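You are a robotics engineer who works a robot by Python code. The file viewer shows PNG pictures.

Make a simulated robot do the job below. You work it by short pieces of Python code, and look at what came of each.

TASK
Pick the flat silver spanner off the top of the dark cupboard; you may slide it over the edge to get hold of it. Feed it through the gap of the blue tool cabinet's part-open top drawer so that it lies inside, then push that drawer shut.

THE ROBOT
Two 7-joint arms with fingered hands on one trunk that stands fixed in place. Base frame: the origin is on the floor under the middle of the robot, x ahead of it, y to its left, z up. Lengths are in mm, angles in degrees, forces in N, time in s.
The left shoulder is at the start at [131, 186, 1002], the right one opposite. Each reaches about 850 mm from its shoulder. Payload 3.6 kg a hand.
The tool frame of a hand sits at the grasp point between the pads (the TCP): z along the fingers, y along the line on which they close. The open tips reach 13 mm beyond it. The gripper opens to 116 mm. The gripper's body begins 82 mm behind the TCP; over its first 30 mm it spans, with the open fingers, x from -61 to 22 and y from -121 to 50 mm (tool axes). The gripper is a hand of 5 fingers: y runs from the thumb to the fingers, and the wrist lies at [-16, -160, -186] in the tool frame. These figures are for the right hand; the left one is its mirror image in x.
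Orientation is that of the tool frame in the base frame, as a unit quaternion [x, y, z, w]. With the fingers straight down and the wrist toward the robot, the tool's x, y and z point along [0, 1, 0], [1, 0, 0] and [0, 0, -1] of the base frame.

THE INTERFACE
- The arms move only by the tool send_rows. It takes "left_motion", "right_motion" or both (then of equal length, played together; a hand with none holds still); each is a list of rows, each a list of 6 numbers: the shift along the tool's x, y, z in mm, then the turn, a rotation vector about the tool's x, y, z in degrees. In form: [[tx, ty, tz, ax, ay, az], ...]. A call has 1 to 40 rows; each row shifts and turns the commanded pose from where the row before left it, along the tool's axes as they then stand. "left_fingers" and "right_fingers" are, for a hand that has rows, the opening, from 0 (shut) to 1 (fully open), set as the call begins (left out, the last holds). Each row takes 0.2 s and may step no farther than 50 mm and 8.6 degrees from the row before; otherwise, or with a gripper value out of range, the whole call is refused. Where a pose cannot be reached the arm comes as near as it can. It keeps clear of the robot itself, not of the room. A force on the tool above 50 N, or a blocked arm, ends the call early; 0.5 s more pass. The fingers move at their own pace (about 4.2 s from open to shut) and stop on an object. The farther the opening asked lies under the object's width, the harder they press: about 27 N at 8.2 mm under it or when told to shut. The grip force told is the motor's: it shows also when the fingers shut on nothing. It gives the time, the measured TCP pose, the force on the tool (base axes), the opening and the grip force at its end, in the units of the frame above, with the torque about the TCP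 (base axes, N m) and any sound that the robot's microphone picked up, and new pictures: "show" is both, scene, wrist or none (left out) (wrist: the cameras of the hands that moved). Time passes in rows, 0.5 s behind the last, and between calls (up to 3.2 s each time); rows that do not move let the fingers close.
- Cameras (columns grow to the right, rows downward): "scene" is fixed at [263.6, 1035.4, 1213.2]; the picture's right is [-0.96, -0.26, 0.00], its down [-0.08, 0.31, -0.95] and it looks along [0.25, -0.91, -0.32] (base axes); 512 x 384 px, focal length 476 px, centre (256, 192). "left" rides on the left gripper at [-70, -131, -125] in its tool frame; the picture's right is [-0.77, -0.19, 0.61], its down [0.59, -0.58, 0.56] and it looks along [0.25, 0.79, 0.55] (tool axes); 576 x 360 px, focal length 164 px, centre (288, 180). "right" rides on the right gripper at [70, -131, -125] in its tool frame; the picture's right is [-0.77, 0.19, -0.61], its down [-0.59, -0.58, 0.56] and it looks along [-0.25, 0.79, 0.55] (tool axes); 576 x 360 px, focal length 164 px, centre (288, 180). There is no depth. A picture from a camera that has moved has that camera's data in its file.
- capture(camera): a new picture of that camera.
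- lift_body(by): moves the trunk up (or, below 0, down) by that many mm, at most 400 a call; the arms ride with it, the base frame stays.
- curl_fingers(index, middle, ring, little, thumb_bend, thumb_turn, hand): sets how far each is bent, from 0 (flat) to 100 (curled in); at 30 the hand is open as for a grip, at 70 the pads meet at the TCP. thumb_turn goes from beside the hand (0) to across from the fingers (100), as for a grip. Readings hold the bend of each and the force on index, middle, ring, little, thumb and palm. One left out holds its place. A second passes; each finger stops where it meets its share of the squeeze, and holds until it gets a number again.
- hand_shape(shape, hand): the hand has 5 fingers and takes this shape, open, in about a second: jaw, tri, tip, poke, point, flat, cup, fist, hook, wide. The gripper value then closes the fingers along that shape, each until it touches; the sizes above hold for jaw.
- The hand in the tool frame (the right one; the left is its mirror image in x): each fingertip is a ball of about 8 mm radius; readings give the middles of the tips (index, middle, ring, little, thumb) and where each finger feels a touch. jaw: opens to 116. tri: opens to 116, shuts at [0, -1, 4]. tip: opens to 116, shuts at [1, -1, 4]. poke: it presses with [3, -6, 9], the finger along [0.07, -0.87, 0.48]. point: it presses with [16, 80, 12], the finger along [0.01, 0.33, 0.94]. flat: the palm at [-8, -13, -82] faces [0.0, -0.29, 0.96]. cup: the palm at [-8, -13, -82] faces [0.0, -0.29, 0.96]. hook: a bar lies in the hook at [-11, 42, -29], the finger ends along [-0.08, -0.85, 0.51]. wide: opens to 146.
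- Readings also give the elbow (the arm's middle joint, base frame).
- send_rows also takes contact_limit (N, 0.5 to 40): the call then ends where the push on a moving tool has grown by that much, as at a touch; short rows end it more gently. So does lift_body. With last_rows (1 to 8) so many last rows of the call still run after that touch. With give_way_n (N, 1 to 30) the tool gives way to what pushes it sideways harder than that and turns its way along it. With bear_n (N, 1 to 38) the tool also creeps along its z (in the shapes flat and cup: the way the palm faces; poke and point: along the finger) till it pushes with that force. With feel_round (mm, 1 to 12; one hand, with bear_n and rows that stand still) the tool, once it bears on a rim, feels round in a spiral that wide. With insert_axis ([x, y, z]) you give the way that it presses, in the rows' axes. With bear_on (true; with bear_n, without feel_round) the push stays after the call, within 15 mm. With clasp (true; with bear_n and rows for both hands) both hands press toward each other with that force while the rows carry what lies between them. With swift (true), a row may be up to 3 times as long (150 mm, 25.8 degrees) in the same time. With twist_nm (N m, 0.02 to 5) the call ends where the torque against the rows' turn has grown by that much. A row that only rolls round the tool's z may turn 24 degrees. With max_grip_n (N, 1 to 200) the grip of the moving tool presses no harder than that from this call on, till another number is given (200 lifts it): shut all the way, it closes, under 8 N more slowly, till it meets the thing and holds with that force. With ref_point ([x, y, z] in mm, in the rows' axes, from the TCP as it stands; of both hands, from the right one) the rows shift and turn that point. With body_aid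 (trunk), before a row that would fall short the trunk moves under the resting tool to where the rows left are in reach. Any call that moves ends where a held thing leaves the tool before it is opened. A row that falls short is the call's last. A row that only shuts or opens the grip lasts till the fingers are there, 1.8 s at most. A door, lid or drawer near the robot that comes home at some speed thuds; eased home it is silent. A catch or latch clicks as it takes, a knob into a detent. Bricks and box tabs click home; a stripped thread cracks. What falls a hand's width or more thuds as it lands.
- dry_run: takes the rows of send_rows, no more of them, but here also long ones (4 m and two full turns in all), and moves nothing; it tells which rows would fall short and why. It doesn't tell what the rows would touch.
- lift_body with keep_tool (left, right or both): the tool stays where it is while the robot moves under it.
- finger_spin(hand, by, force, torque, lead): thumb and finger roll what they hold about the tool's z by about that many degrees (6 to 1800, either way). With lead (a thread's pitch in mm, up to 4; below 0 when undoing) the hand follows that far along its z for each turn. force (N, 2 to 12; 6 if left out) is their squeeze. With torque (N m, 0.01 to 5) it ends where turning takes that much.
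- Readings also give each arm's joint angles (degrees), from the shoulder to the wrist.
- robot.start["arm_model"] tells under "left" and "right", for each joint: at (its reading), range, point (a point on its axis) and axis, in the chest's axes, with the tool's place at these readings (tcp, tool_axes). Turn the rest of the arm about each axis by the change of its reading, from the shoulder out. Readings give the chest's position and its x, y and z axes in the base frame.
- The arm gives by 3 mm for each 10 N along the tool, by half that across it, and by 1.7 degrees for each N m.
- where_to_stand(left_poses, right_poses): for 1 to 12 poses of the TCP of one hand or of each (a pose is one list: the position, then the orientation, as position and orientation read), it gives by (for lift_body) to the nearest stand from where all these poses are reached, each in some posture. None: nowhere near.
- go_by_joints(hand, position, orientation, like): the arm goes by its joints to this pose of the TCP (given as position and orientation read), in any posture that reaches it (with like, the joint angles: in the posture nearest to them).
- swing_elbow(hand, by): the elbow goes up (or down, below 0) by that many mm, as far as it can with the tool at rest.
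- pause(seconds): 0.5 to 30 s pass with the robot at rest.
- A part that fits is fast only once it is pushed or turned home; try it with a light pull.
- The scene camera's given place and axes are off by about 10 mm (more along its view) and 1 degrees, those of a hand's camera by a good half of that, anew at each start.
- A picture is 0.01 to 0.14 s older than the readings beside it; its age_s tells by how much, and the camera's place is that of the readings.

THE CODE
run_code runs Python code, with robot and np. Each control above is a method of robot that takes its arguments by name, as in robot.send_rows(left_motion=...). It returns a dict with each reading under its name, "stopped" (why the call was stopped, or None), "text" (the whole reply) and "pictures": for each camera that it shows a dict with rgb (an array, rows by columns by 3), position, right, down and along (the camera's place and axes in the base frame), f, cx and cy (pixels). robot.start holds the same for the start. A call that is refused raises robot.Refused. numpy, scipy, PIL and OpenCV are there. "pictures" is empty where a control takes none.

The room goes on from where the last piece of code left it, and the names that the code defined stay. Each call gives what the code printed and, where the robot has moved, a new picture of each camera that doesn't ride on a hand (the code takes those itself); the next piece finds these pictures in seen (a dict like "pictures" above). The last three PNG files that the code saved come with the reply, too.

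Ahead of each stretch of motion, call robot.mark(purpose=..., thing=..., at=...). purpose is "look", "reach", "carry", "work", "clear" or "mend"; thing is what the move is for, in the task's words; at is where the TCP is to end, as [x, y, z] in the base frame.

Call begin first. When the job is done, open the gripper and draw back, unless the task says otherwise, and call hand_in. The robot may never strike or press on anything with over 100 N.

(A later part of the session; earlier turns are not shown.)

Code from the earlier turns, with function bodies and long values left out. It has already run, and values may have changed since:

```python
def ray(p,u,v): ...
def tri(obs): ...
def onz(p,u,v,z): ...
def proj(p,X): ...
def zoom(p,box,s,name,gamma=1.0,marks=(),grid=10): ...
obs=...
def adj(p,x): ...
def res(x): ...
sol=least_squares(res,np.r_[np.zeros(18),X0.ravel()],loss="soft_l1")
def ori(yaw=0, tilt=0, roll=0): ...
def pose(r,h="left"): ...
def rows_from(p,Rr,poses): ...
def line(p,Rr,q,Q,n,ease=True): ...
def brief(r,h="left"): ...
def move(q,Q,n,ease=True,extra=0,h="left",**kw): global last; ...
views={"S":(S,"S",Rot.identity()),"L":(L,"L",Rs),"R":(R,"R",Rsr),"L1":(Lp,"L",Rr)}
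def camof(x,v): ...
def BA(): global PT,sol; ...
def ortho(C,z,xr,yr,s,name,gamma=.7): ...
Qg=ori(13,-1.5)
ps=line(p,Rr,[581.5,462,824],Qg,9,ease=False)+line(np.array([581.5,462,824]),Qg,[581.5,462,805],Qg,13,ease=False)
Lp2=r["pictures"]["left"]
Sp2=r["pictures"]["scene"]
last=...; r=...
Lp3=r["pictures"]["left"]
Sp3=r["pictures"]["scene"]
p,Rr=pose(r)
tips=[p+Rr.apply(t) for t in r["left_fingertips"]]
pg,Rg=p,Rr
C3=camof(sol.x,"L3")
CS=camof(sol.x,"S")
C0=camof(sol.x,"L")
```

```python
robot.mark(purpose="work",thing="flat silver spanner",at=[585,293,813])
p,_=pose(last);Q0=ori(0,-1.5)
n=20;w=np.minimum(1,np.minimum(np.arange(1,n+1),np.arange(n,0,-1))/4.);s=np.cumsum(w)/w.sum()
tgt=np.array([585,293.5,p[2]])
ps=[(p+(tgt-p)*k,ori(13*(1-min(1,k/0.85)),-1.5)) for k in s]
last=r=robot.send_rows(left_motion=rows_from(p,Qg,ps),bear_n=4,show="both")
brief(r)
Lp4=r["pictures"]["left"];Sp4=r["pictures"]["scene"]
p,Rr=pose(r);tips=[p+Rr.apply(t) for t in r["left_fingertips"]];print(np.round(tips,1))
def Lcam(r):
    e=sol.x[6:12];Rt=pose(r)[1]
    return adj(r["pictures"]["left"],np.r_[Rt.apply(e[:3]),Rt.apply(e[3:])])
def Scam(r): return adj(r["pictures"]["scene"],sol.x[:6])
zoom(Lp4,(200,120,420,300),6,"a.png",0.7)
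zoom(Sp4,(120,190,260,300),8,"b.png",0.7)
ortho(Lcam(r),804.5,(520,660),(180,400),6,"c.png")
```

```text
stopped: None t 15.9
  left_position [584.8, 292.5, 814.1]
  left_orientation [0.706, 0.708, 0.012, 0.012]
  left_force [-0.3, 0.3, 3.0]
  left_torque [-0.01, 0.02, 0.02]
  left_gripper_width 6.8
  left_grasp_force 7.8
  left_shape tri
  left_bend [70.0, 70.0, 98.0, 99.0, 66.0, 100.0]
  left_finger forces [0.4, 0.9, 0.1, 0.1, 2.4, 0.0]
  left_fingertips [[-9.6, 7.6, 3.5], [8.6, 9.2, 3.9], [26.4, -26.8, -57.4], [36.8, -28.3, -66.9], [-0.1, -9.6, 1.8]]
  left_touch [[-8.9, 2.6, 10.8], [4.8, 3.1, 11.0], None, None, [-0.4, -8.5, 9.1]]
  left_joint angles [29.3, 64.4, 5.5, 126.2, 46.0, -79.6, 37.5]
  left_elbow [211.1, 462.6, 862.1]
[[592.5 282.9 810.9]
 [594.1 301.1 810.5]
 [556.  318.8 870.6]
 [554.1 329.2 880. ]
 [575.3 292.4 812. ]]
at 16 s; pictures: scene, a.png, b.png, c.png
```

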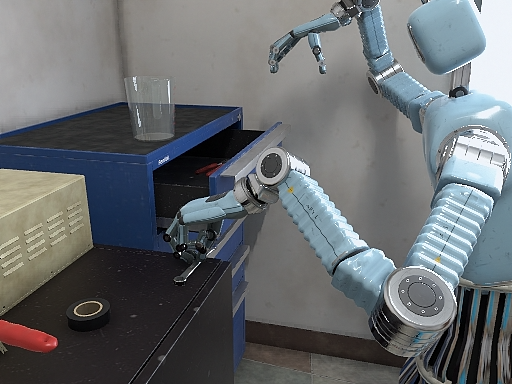

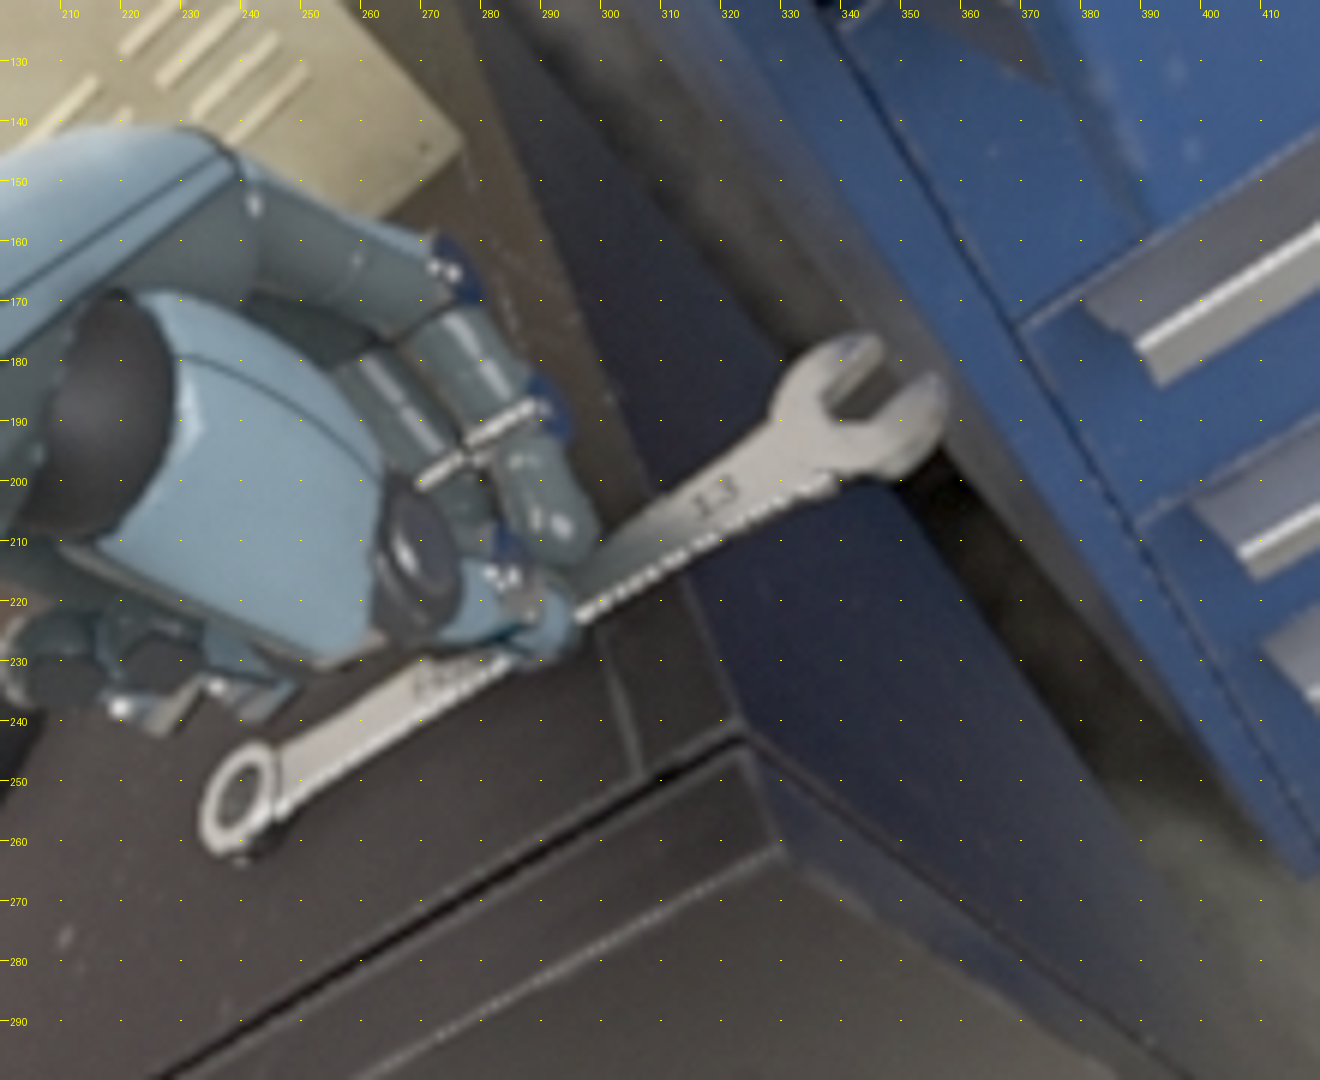

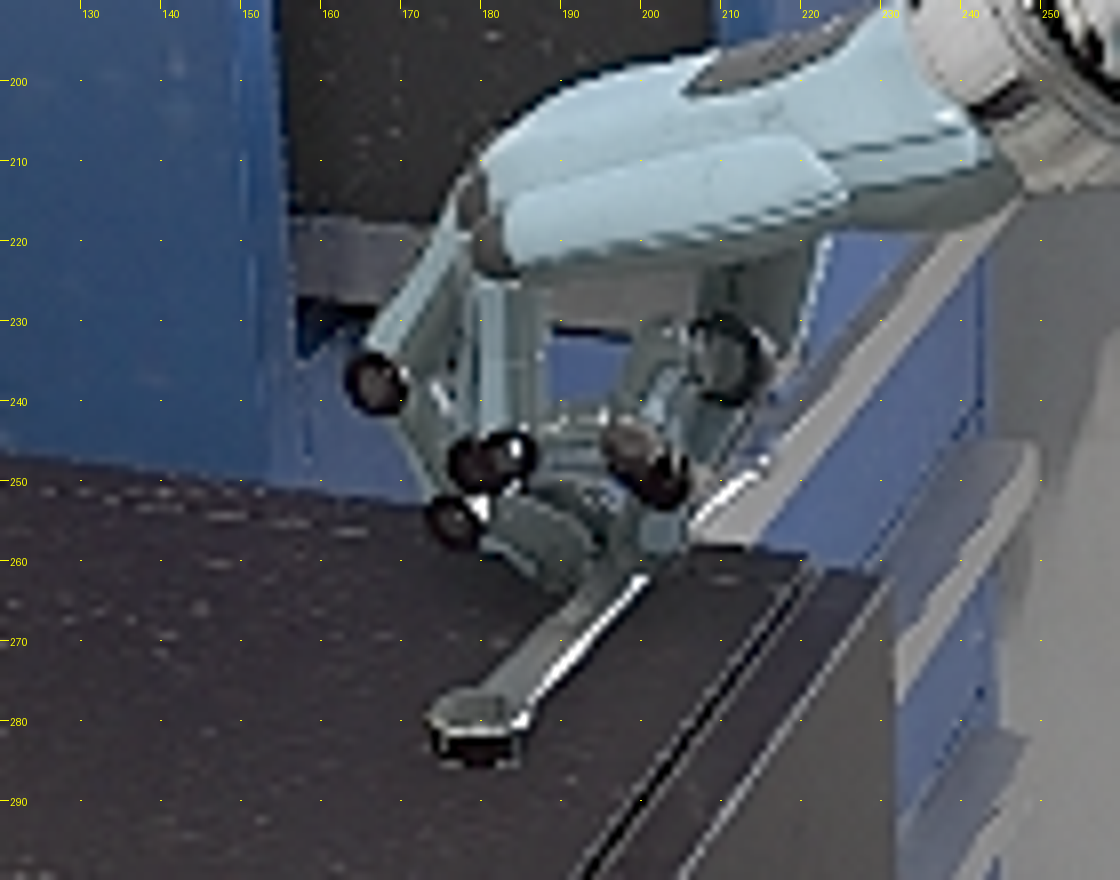

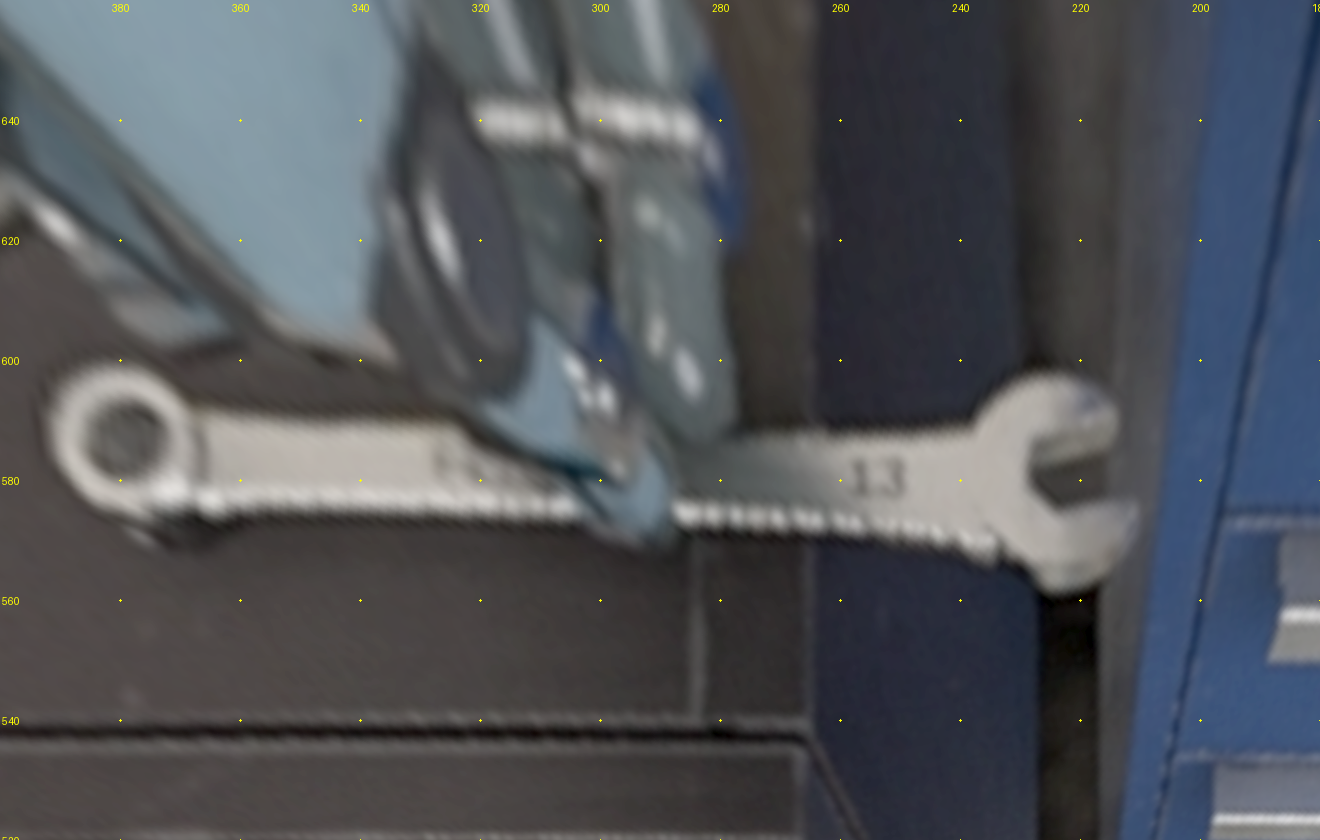

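```python
robot.mark(purpose="work",thing="flat silver spanner",at=[585,283.5,814])
last=r=robot.send_rows(left_motion=[[-4.5,0,0,0,0,0]]*2,bear_n=3,show="wrist")
p,Rr=pose(r);print(p,r["left_force"],r["left_gripper_width"])
ortho(Lcam(r),804,(520,660),(180,400),6,"c.png")
robot.mark(purpose="reach",thing="flat silver spanner",at=[583,246.5,805])
pts=[p+[0,0,1],p+[0,0,3],p+[0,0,4],p+[0,-3,4],[584,272,818],[583.5,262,818],[583,253,818],[583,248,817.5],[583,246.5,816]]
last=r=robot.send_rows(left_motion=rows_from(p,Q0,[(np.array(q,float),Q0) for q in pts]),left_fingers=0.25,show="both")
brief(r)
zoom(r["pictures"]["left"],(200,120,420,300),6,"a.png",0.7)
ortho(Lcam(r),804,(520,660),(180,400),6,"b.png")
```

```text
[584.  284.5 814.6] [-0.2, 0.8, 3.4] 11.6
stopped: None t 19.1
  left_position [583.1, 245.3, 813.8]
  left_orientation [0.706, 0.708, 0.011, 0.011]
  left_force [0.5, 0.0, 0.5]
  left_torque [0.01, -0.04, -0.02]
  left_gripper_width 27.7
  left_grasp_force 0.0
  left_shape tri
  left_bend [60.0, 60.0, 95.0, 96.0, 59.0, 100.0]
  left_finger forces [0.0, 0.0, 0.0, 0.0, 0.1, 0.1]
  left_fingertips [[-8.7, 22.2, 5.2], [8.6, 22.3, 4.0], [24.6, -26.3, -52.7], [37.3, -28.4, -59.7], [-0.2, -23.1, 4.5]]
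  left_joint angles [36.6, 61.4, -2.8, 130.2, 40.8, -85.8, 44.1]
  left_elbow [246.6, 445.3, 853.7]
at 19 s; pictures: scene, c.png, a.png, b.png
```

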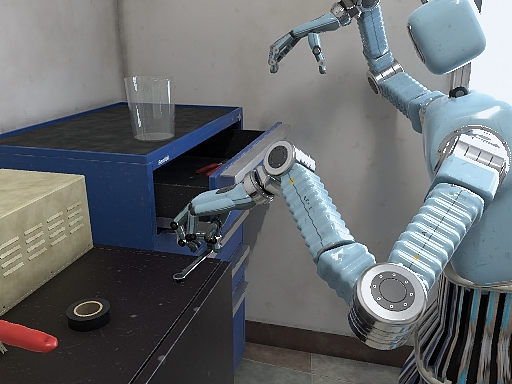

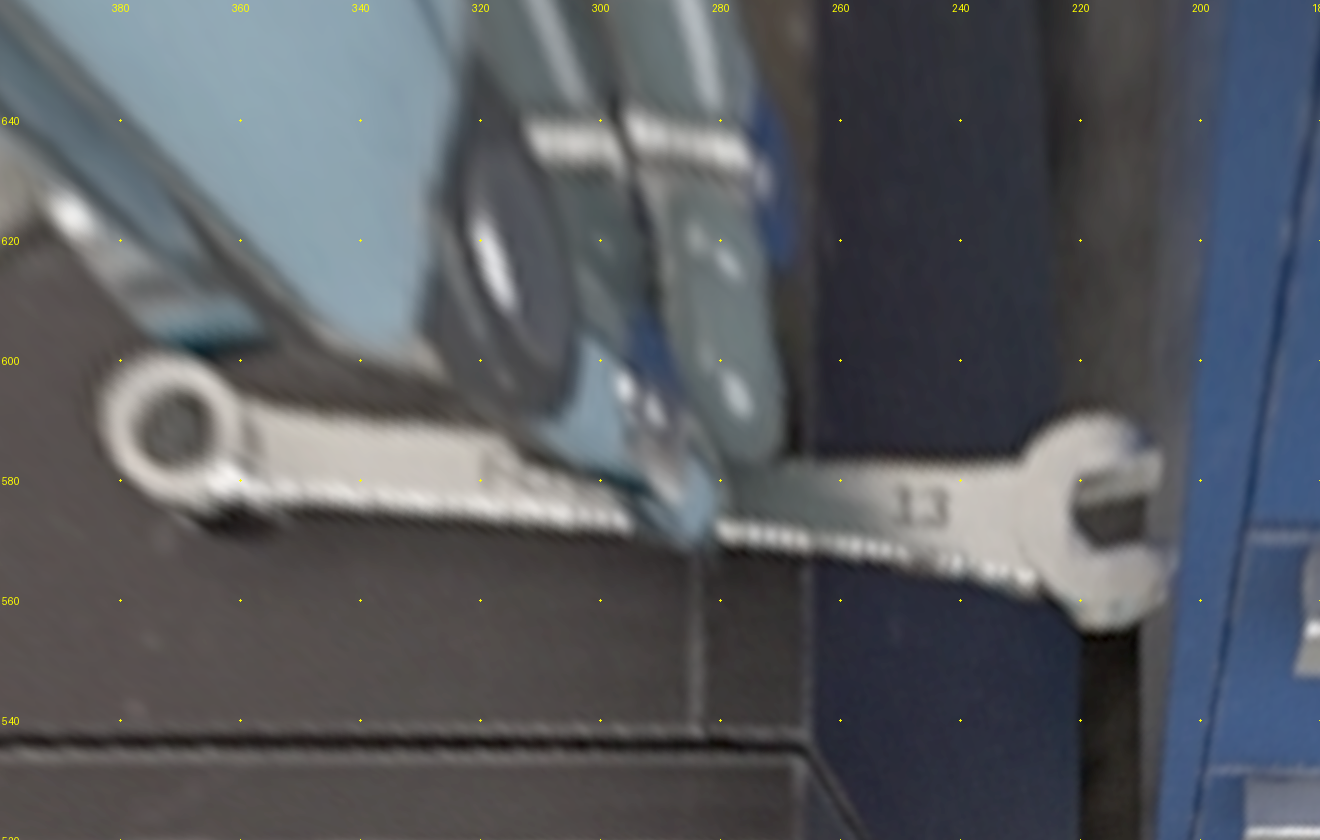

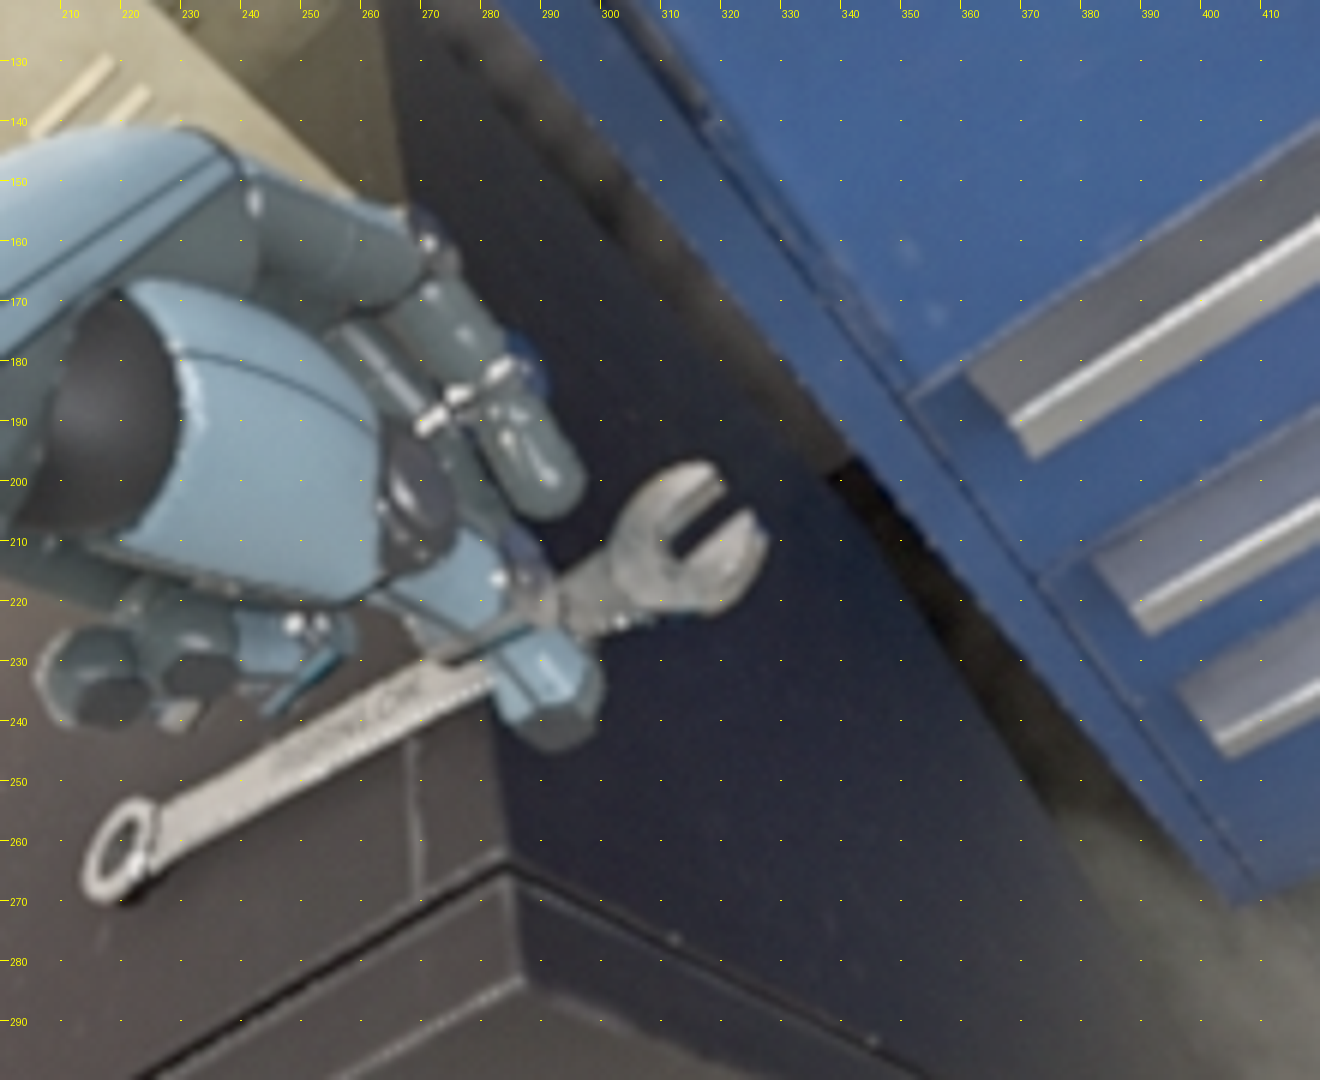

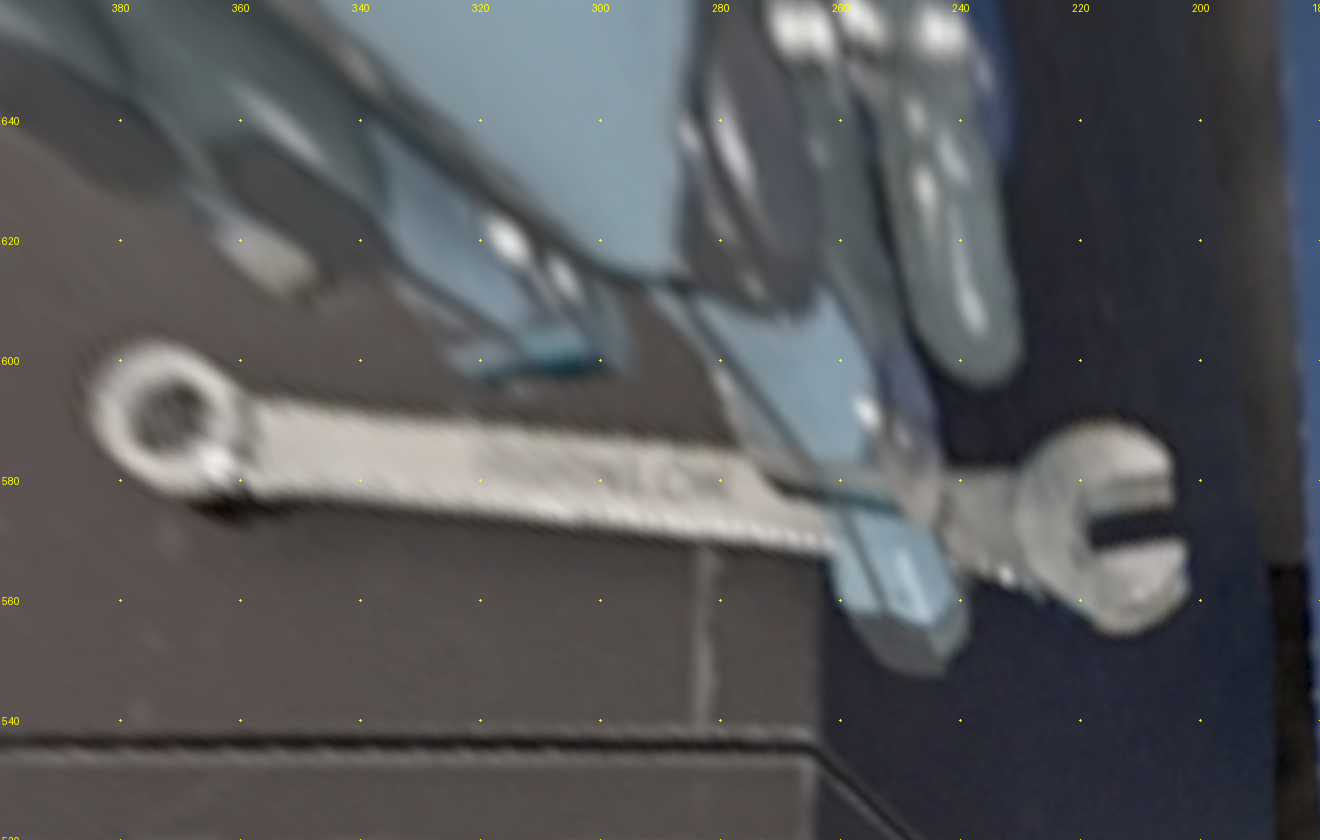

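```python
robot.mark(purpose="reach",thing="flat silver spanner",at=[577,247,804.5])
p,_=pose(last);Q1=ori(-4.5,-1.5)
ps=[(p+[-3,0.8,0],ori(-2.2,-1.5)),(p+[-5.5,1.5,-1],Q1)]+[(p+[-6,1.6,-d],Q1) for d in (3,5.2,7.4,9.5)]
last=r=robot.send_rows(left_motion=rows_from(p,Q0,ps),contact_limit=2,show="both")
brief(r)
zoom(r["pictures"]["left"],(200,120,420,300),6,"a.png",0.7)
ortho(Lcam(r),804,(520,660),(180,400),6,"b.png")
zoom(r["pictures"]["scene"],(150,210,250,300),10,"c.png",0.7)
```

```text
stopped: None t 20.7
  left_position [576.6, 246.6, 805.4]
  left_orientation [0.734, 0.679, 0.011, 0.011]
  left_force [-0.2, 0.3, 0.6]
  left_torque [0.02, -0.03, 0.01]
  left_gripper_width 27.7
  left_grasp_force 0.1
  left_shape tri
  left_bend [60.0, 60.0, 95.0, 96.0, 59.0, 100.0]
  left_finger forces [0.0, 0.0, 0.0, 0.0, 0.1, 0.0]
  left_fingertips [[-8.7, 22.2, 5.2], [8.6, 22.3, 4.0], [24.6, -26.3, -52.7], [37.3, -28.4, -59.7], [-0.2, -23.1, 4.5]]
  left_joint angles [32.4, 62.2, -0.1, 130.1, 43.9, -80.7, 39.2]
  left_elbow [223.6, 456.1, 851.8]
at 21 s; pictures: scene, a.png, b.png, c.png
```

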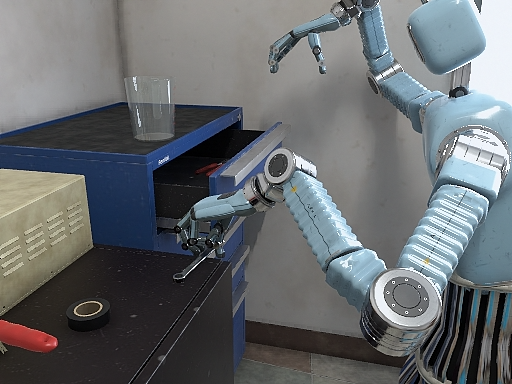

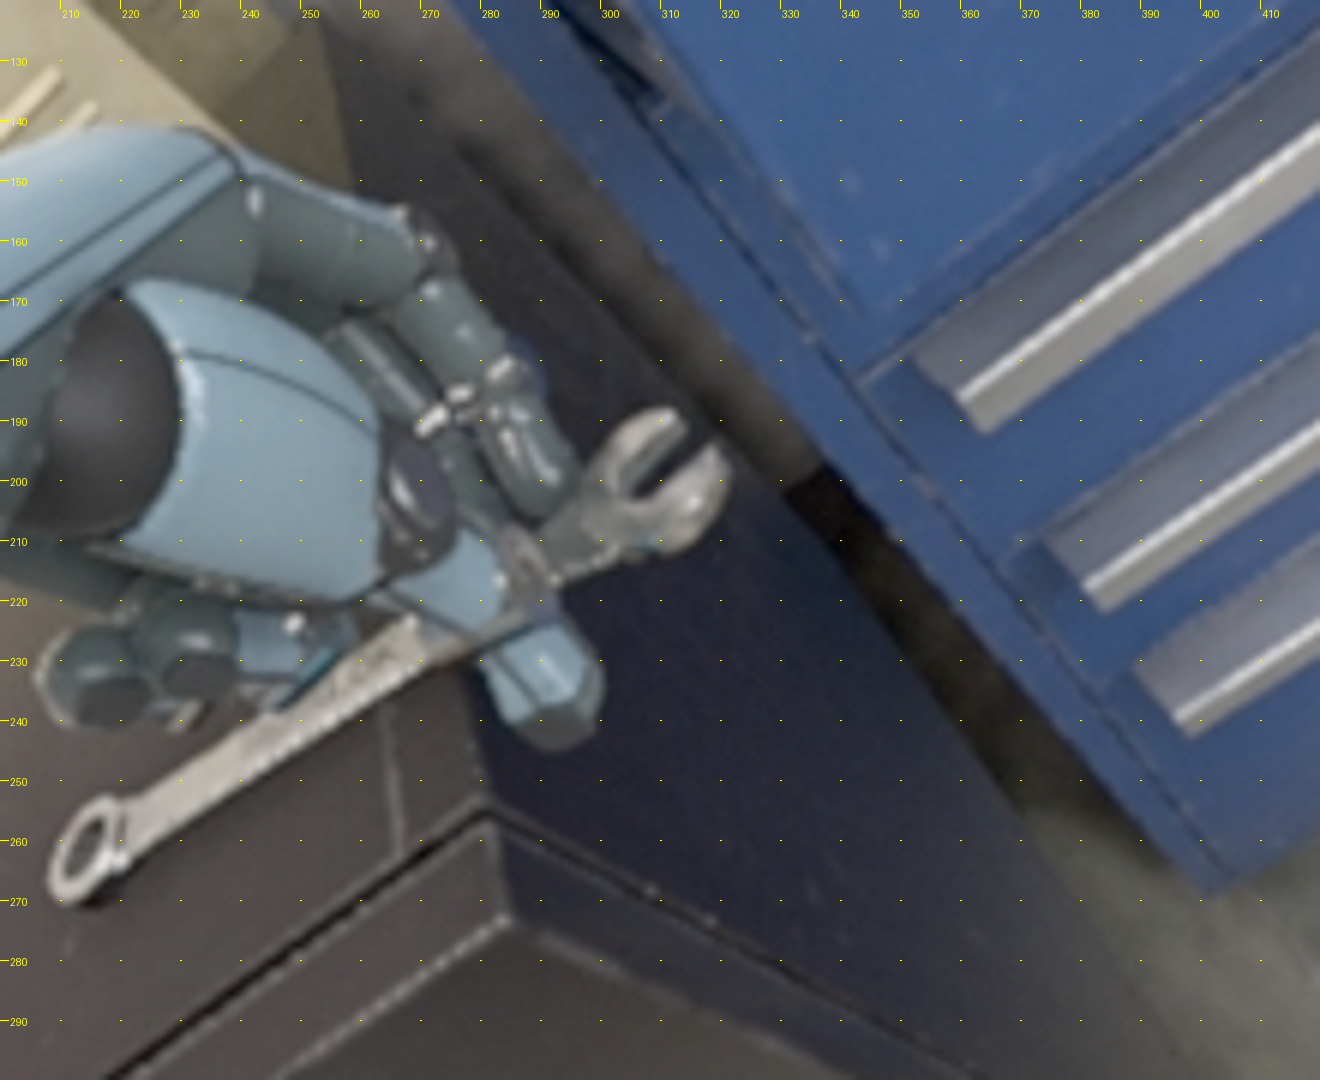

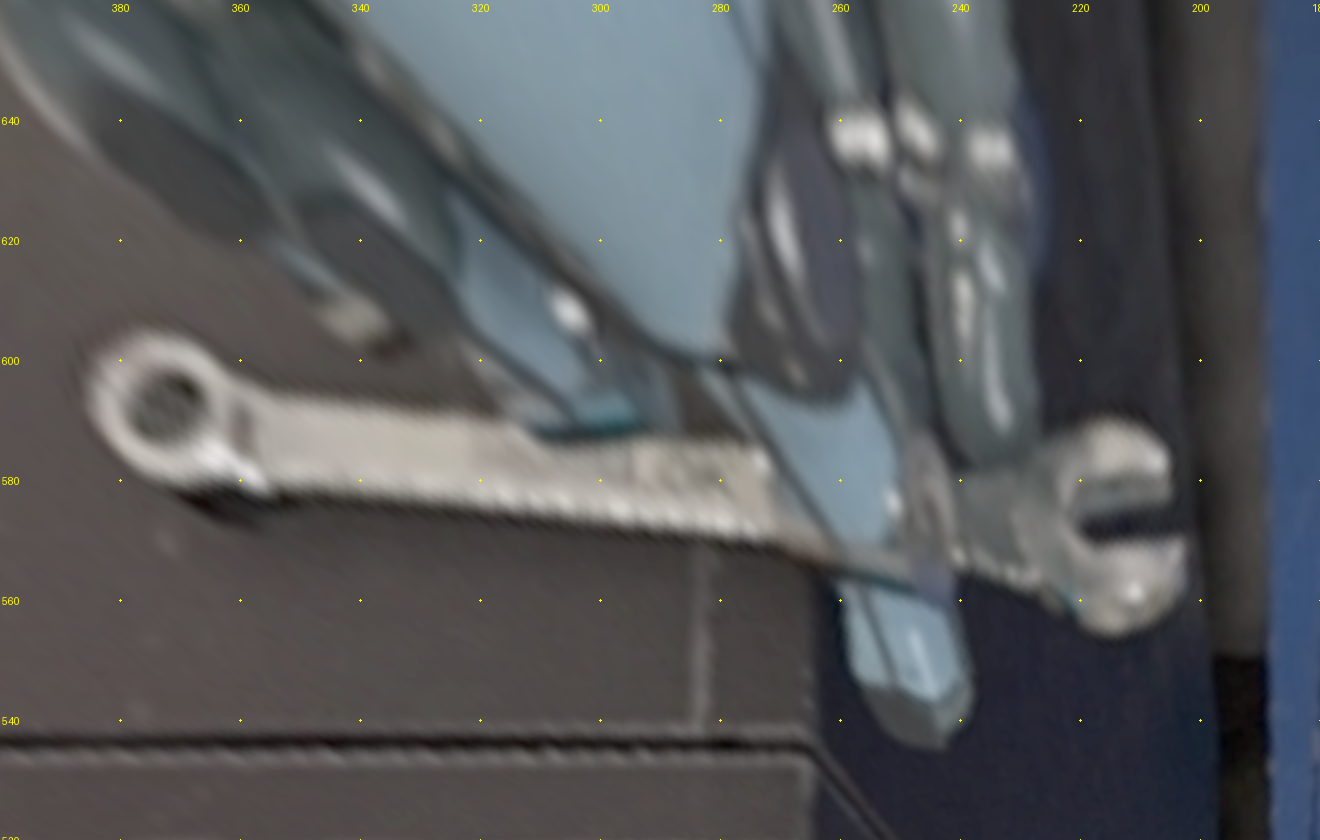

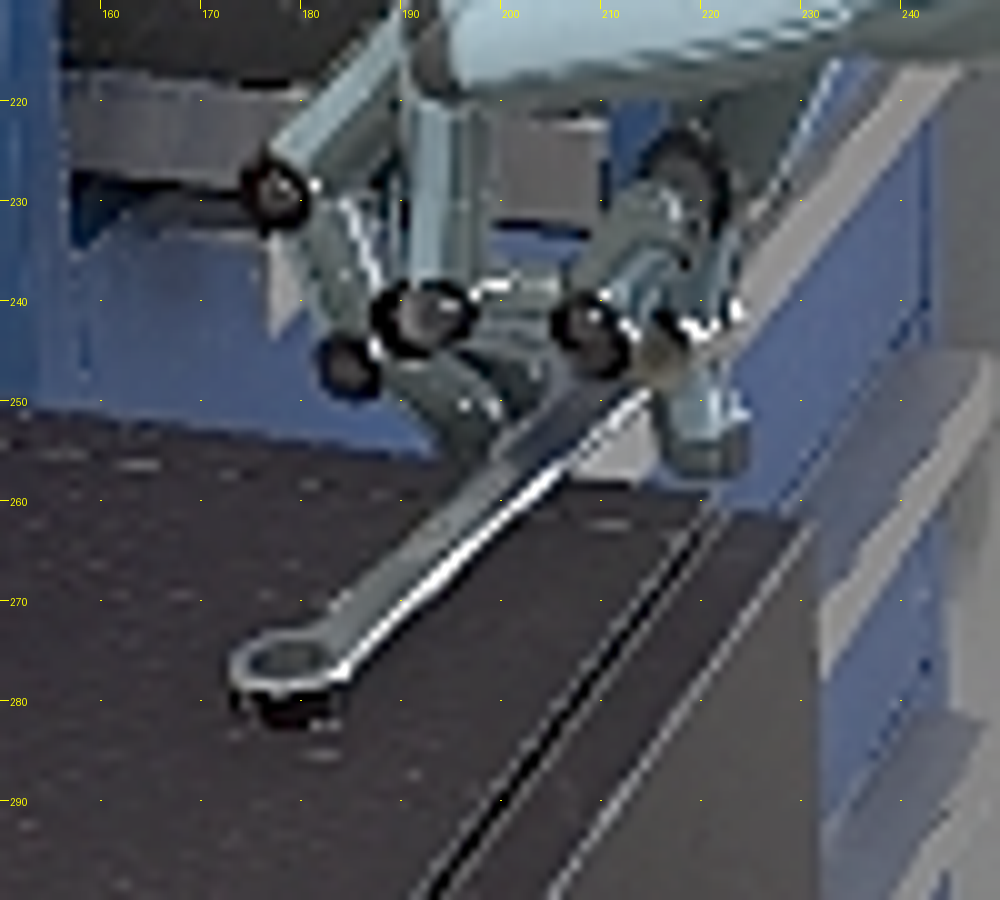

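```python
last=r=robot.send_rows(left_motion=[[0]*6]*3,left_fingers=0.0,max_grip_n=20,show="both")
brief(r)
zoom(r["pictures"]["left"],(200,120,420,300),6,"a.png",0.7)
ortho(Lcam(r),804,(520,660),(180,400),6,"b.png")
zoom(r["pictures"]["scene"],(150,210,250,300),10,"c.png",0.7)
rG=r
```

```text
stopped: None t 22.6
  left_position [576.9, 246.6, 804.9]
  left_orientation [0.734, 0.679, 0.011, 0.011]
  left_force [-0.3, 0.2, -0.7]
  left_mean force [-0.23, 0.12, -0.07]
  left_torque [0.01, 0.05, 0.02]
  left_gripper_width 7.7
  left_grasp_force 0.0
  left_shape tri
  left_bend [71.0, 72.0, 100.0, 100.0, 63.0, 100.0]
  left_finger forces [0.0, 0.0, 0.0, 0.1, 0.0, 0.1]
  left_fingertips [[-8.6, 3.7, 4.3], [9.6, 2.3, 3.2], [24.7, -27.5, -61.0], [37.9, -28.9, -68.1], [0.0, -6.5, 1.5]]
  left_joint angles [32.4, 62.1, -0.2, 130.0, 43.9, -80.7, 39.2]
  left_elbow [223.6, 456.1, 851.8]
at 23 s; pictures: scene, a.png, b.png, c.png
```

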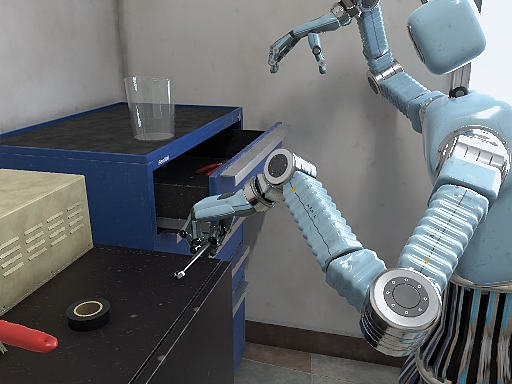

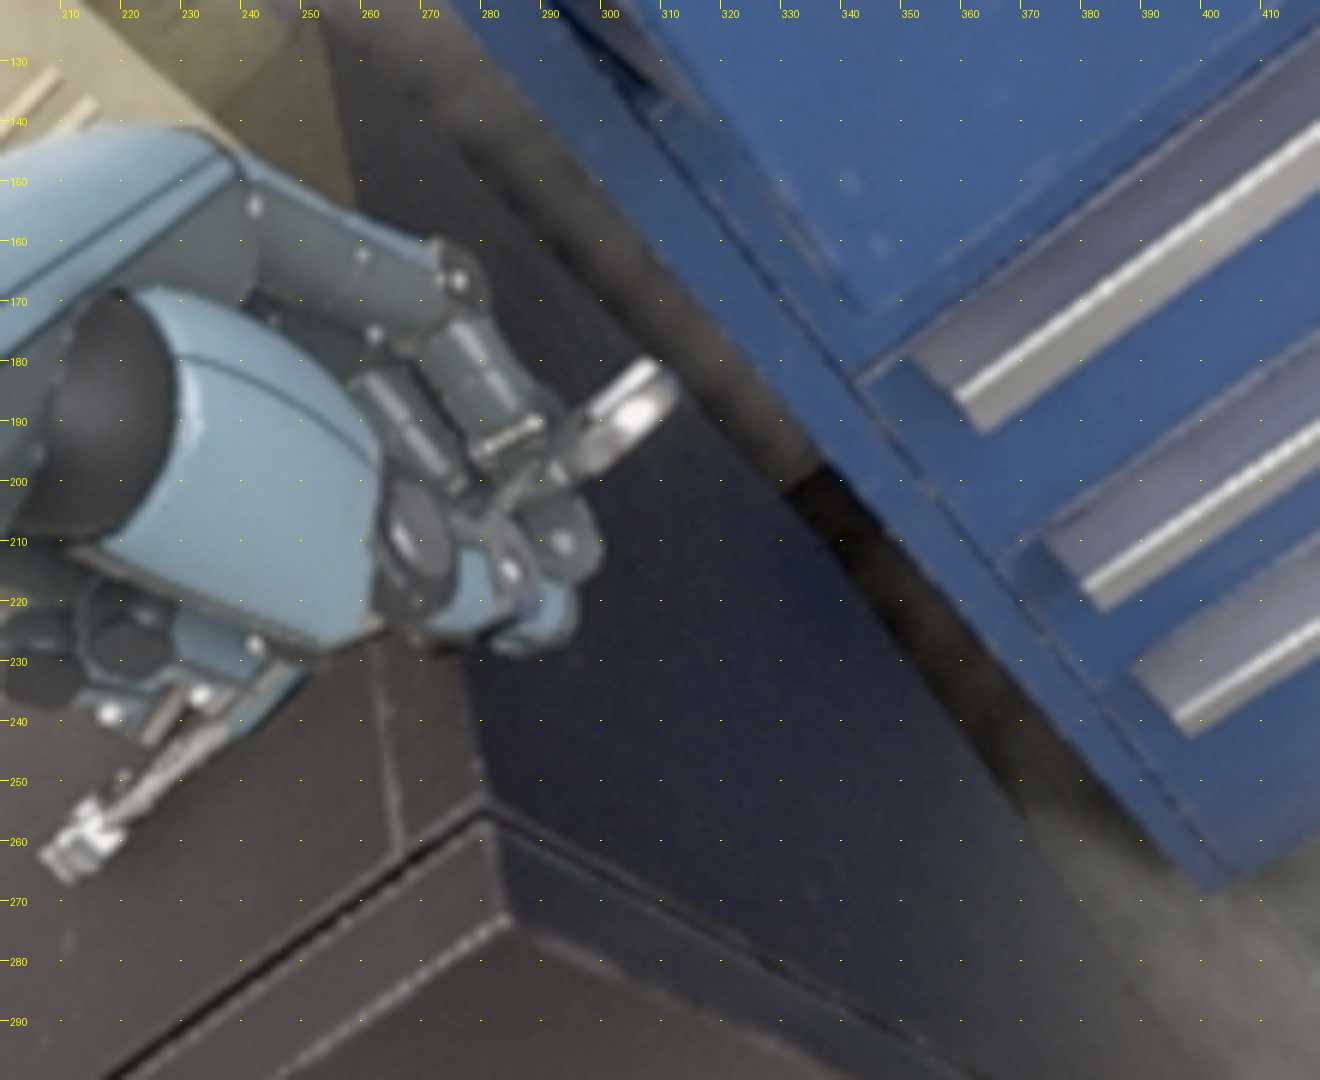

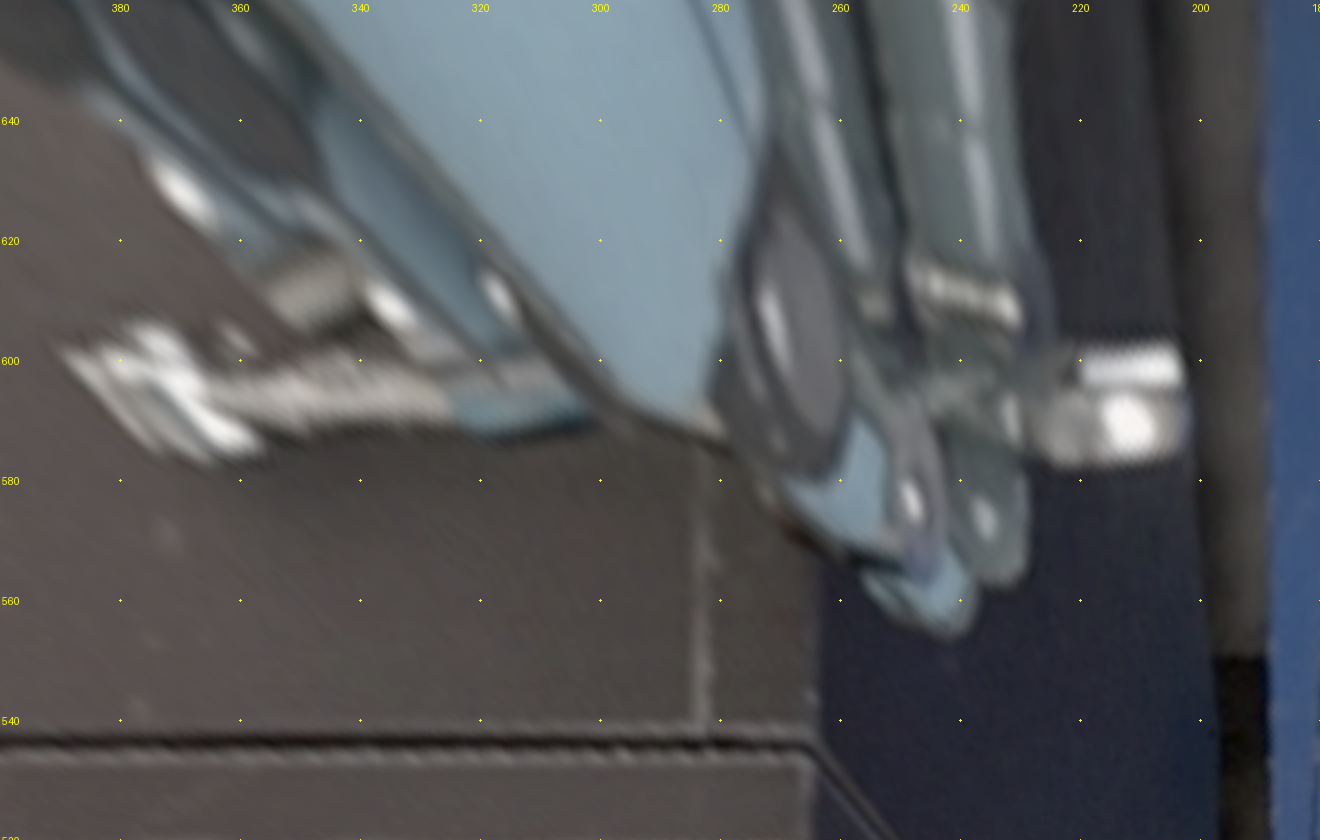

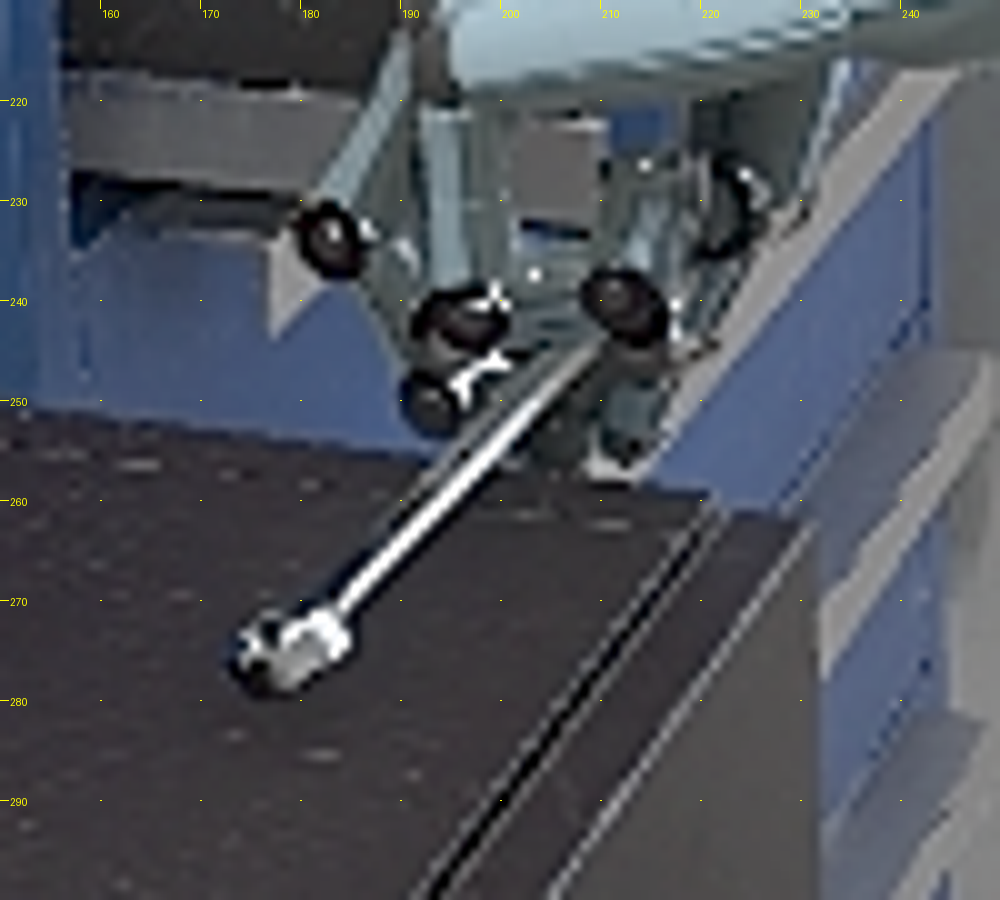

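```python
def look():
    a=robot.capture(camera="left");b=robot.capture(camera="scene")
    a["pictures"]["scene"]=b["pictures"]["scene"];return a
c=look();print(c.keys());print(c["text"])
r2=dict(last);r2["pictures"]=c["pictures"]
zoom(c["pictures"]["left"],(200,120,420,300),6,"a.png",0.7)
ortho(Lcam(r2),804,(520,660),(180,400),6,"b.png")
zoom(c["pictures"]["scene"],(150,210,250,300),10,"c.png",0.7)
```

```text
dict_keys(['stopped', 'text', 'taken', 'pictures'])
taken
at 23 s; pictures: a.png, b.png, c.png
```

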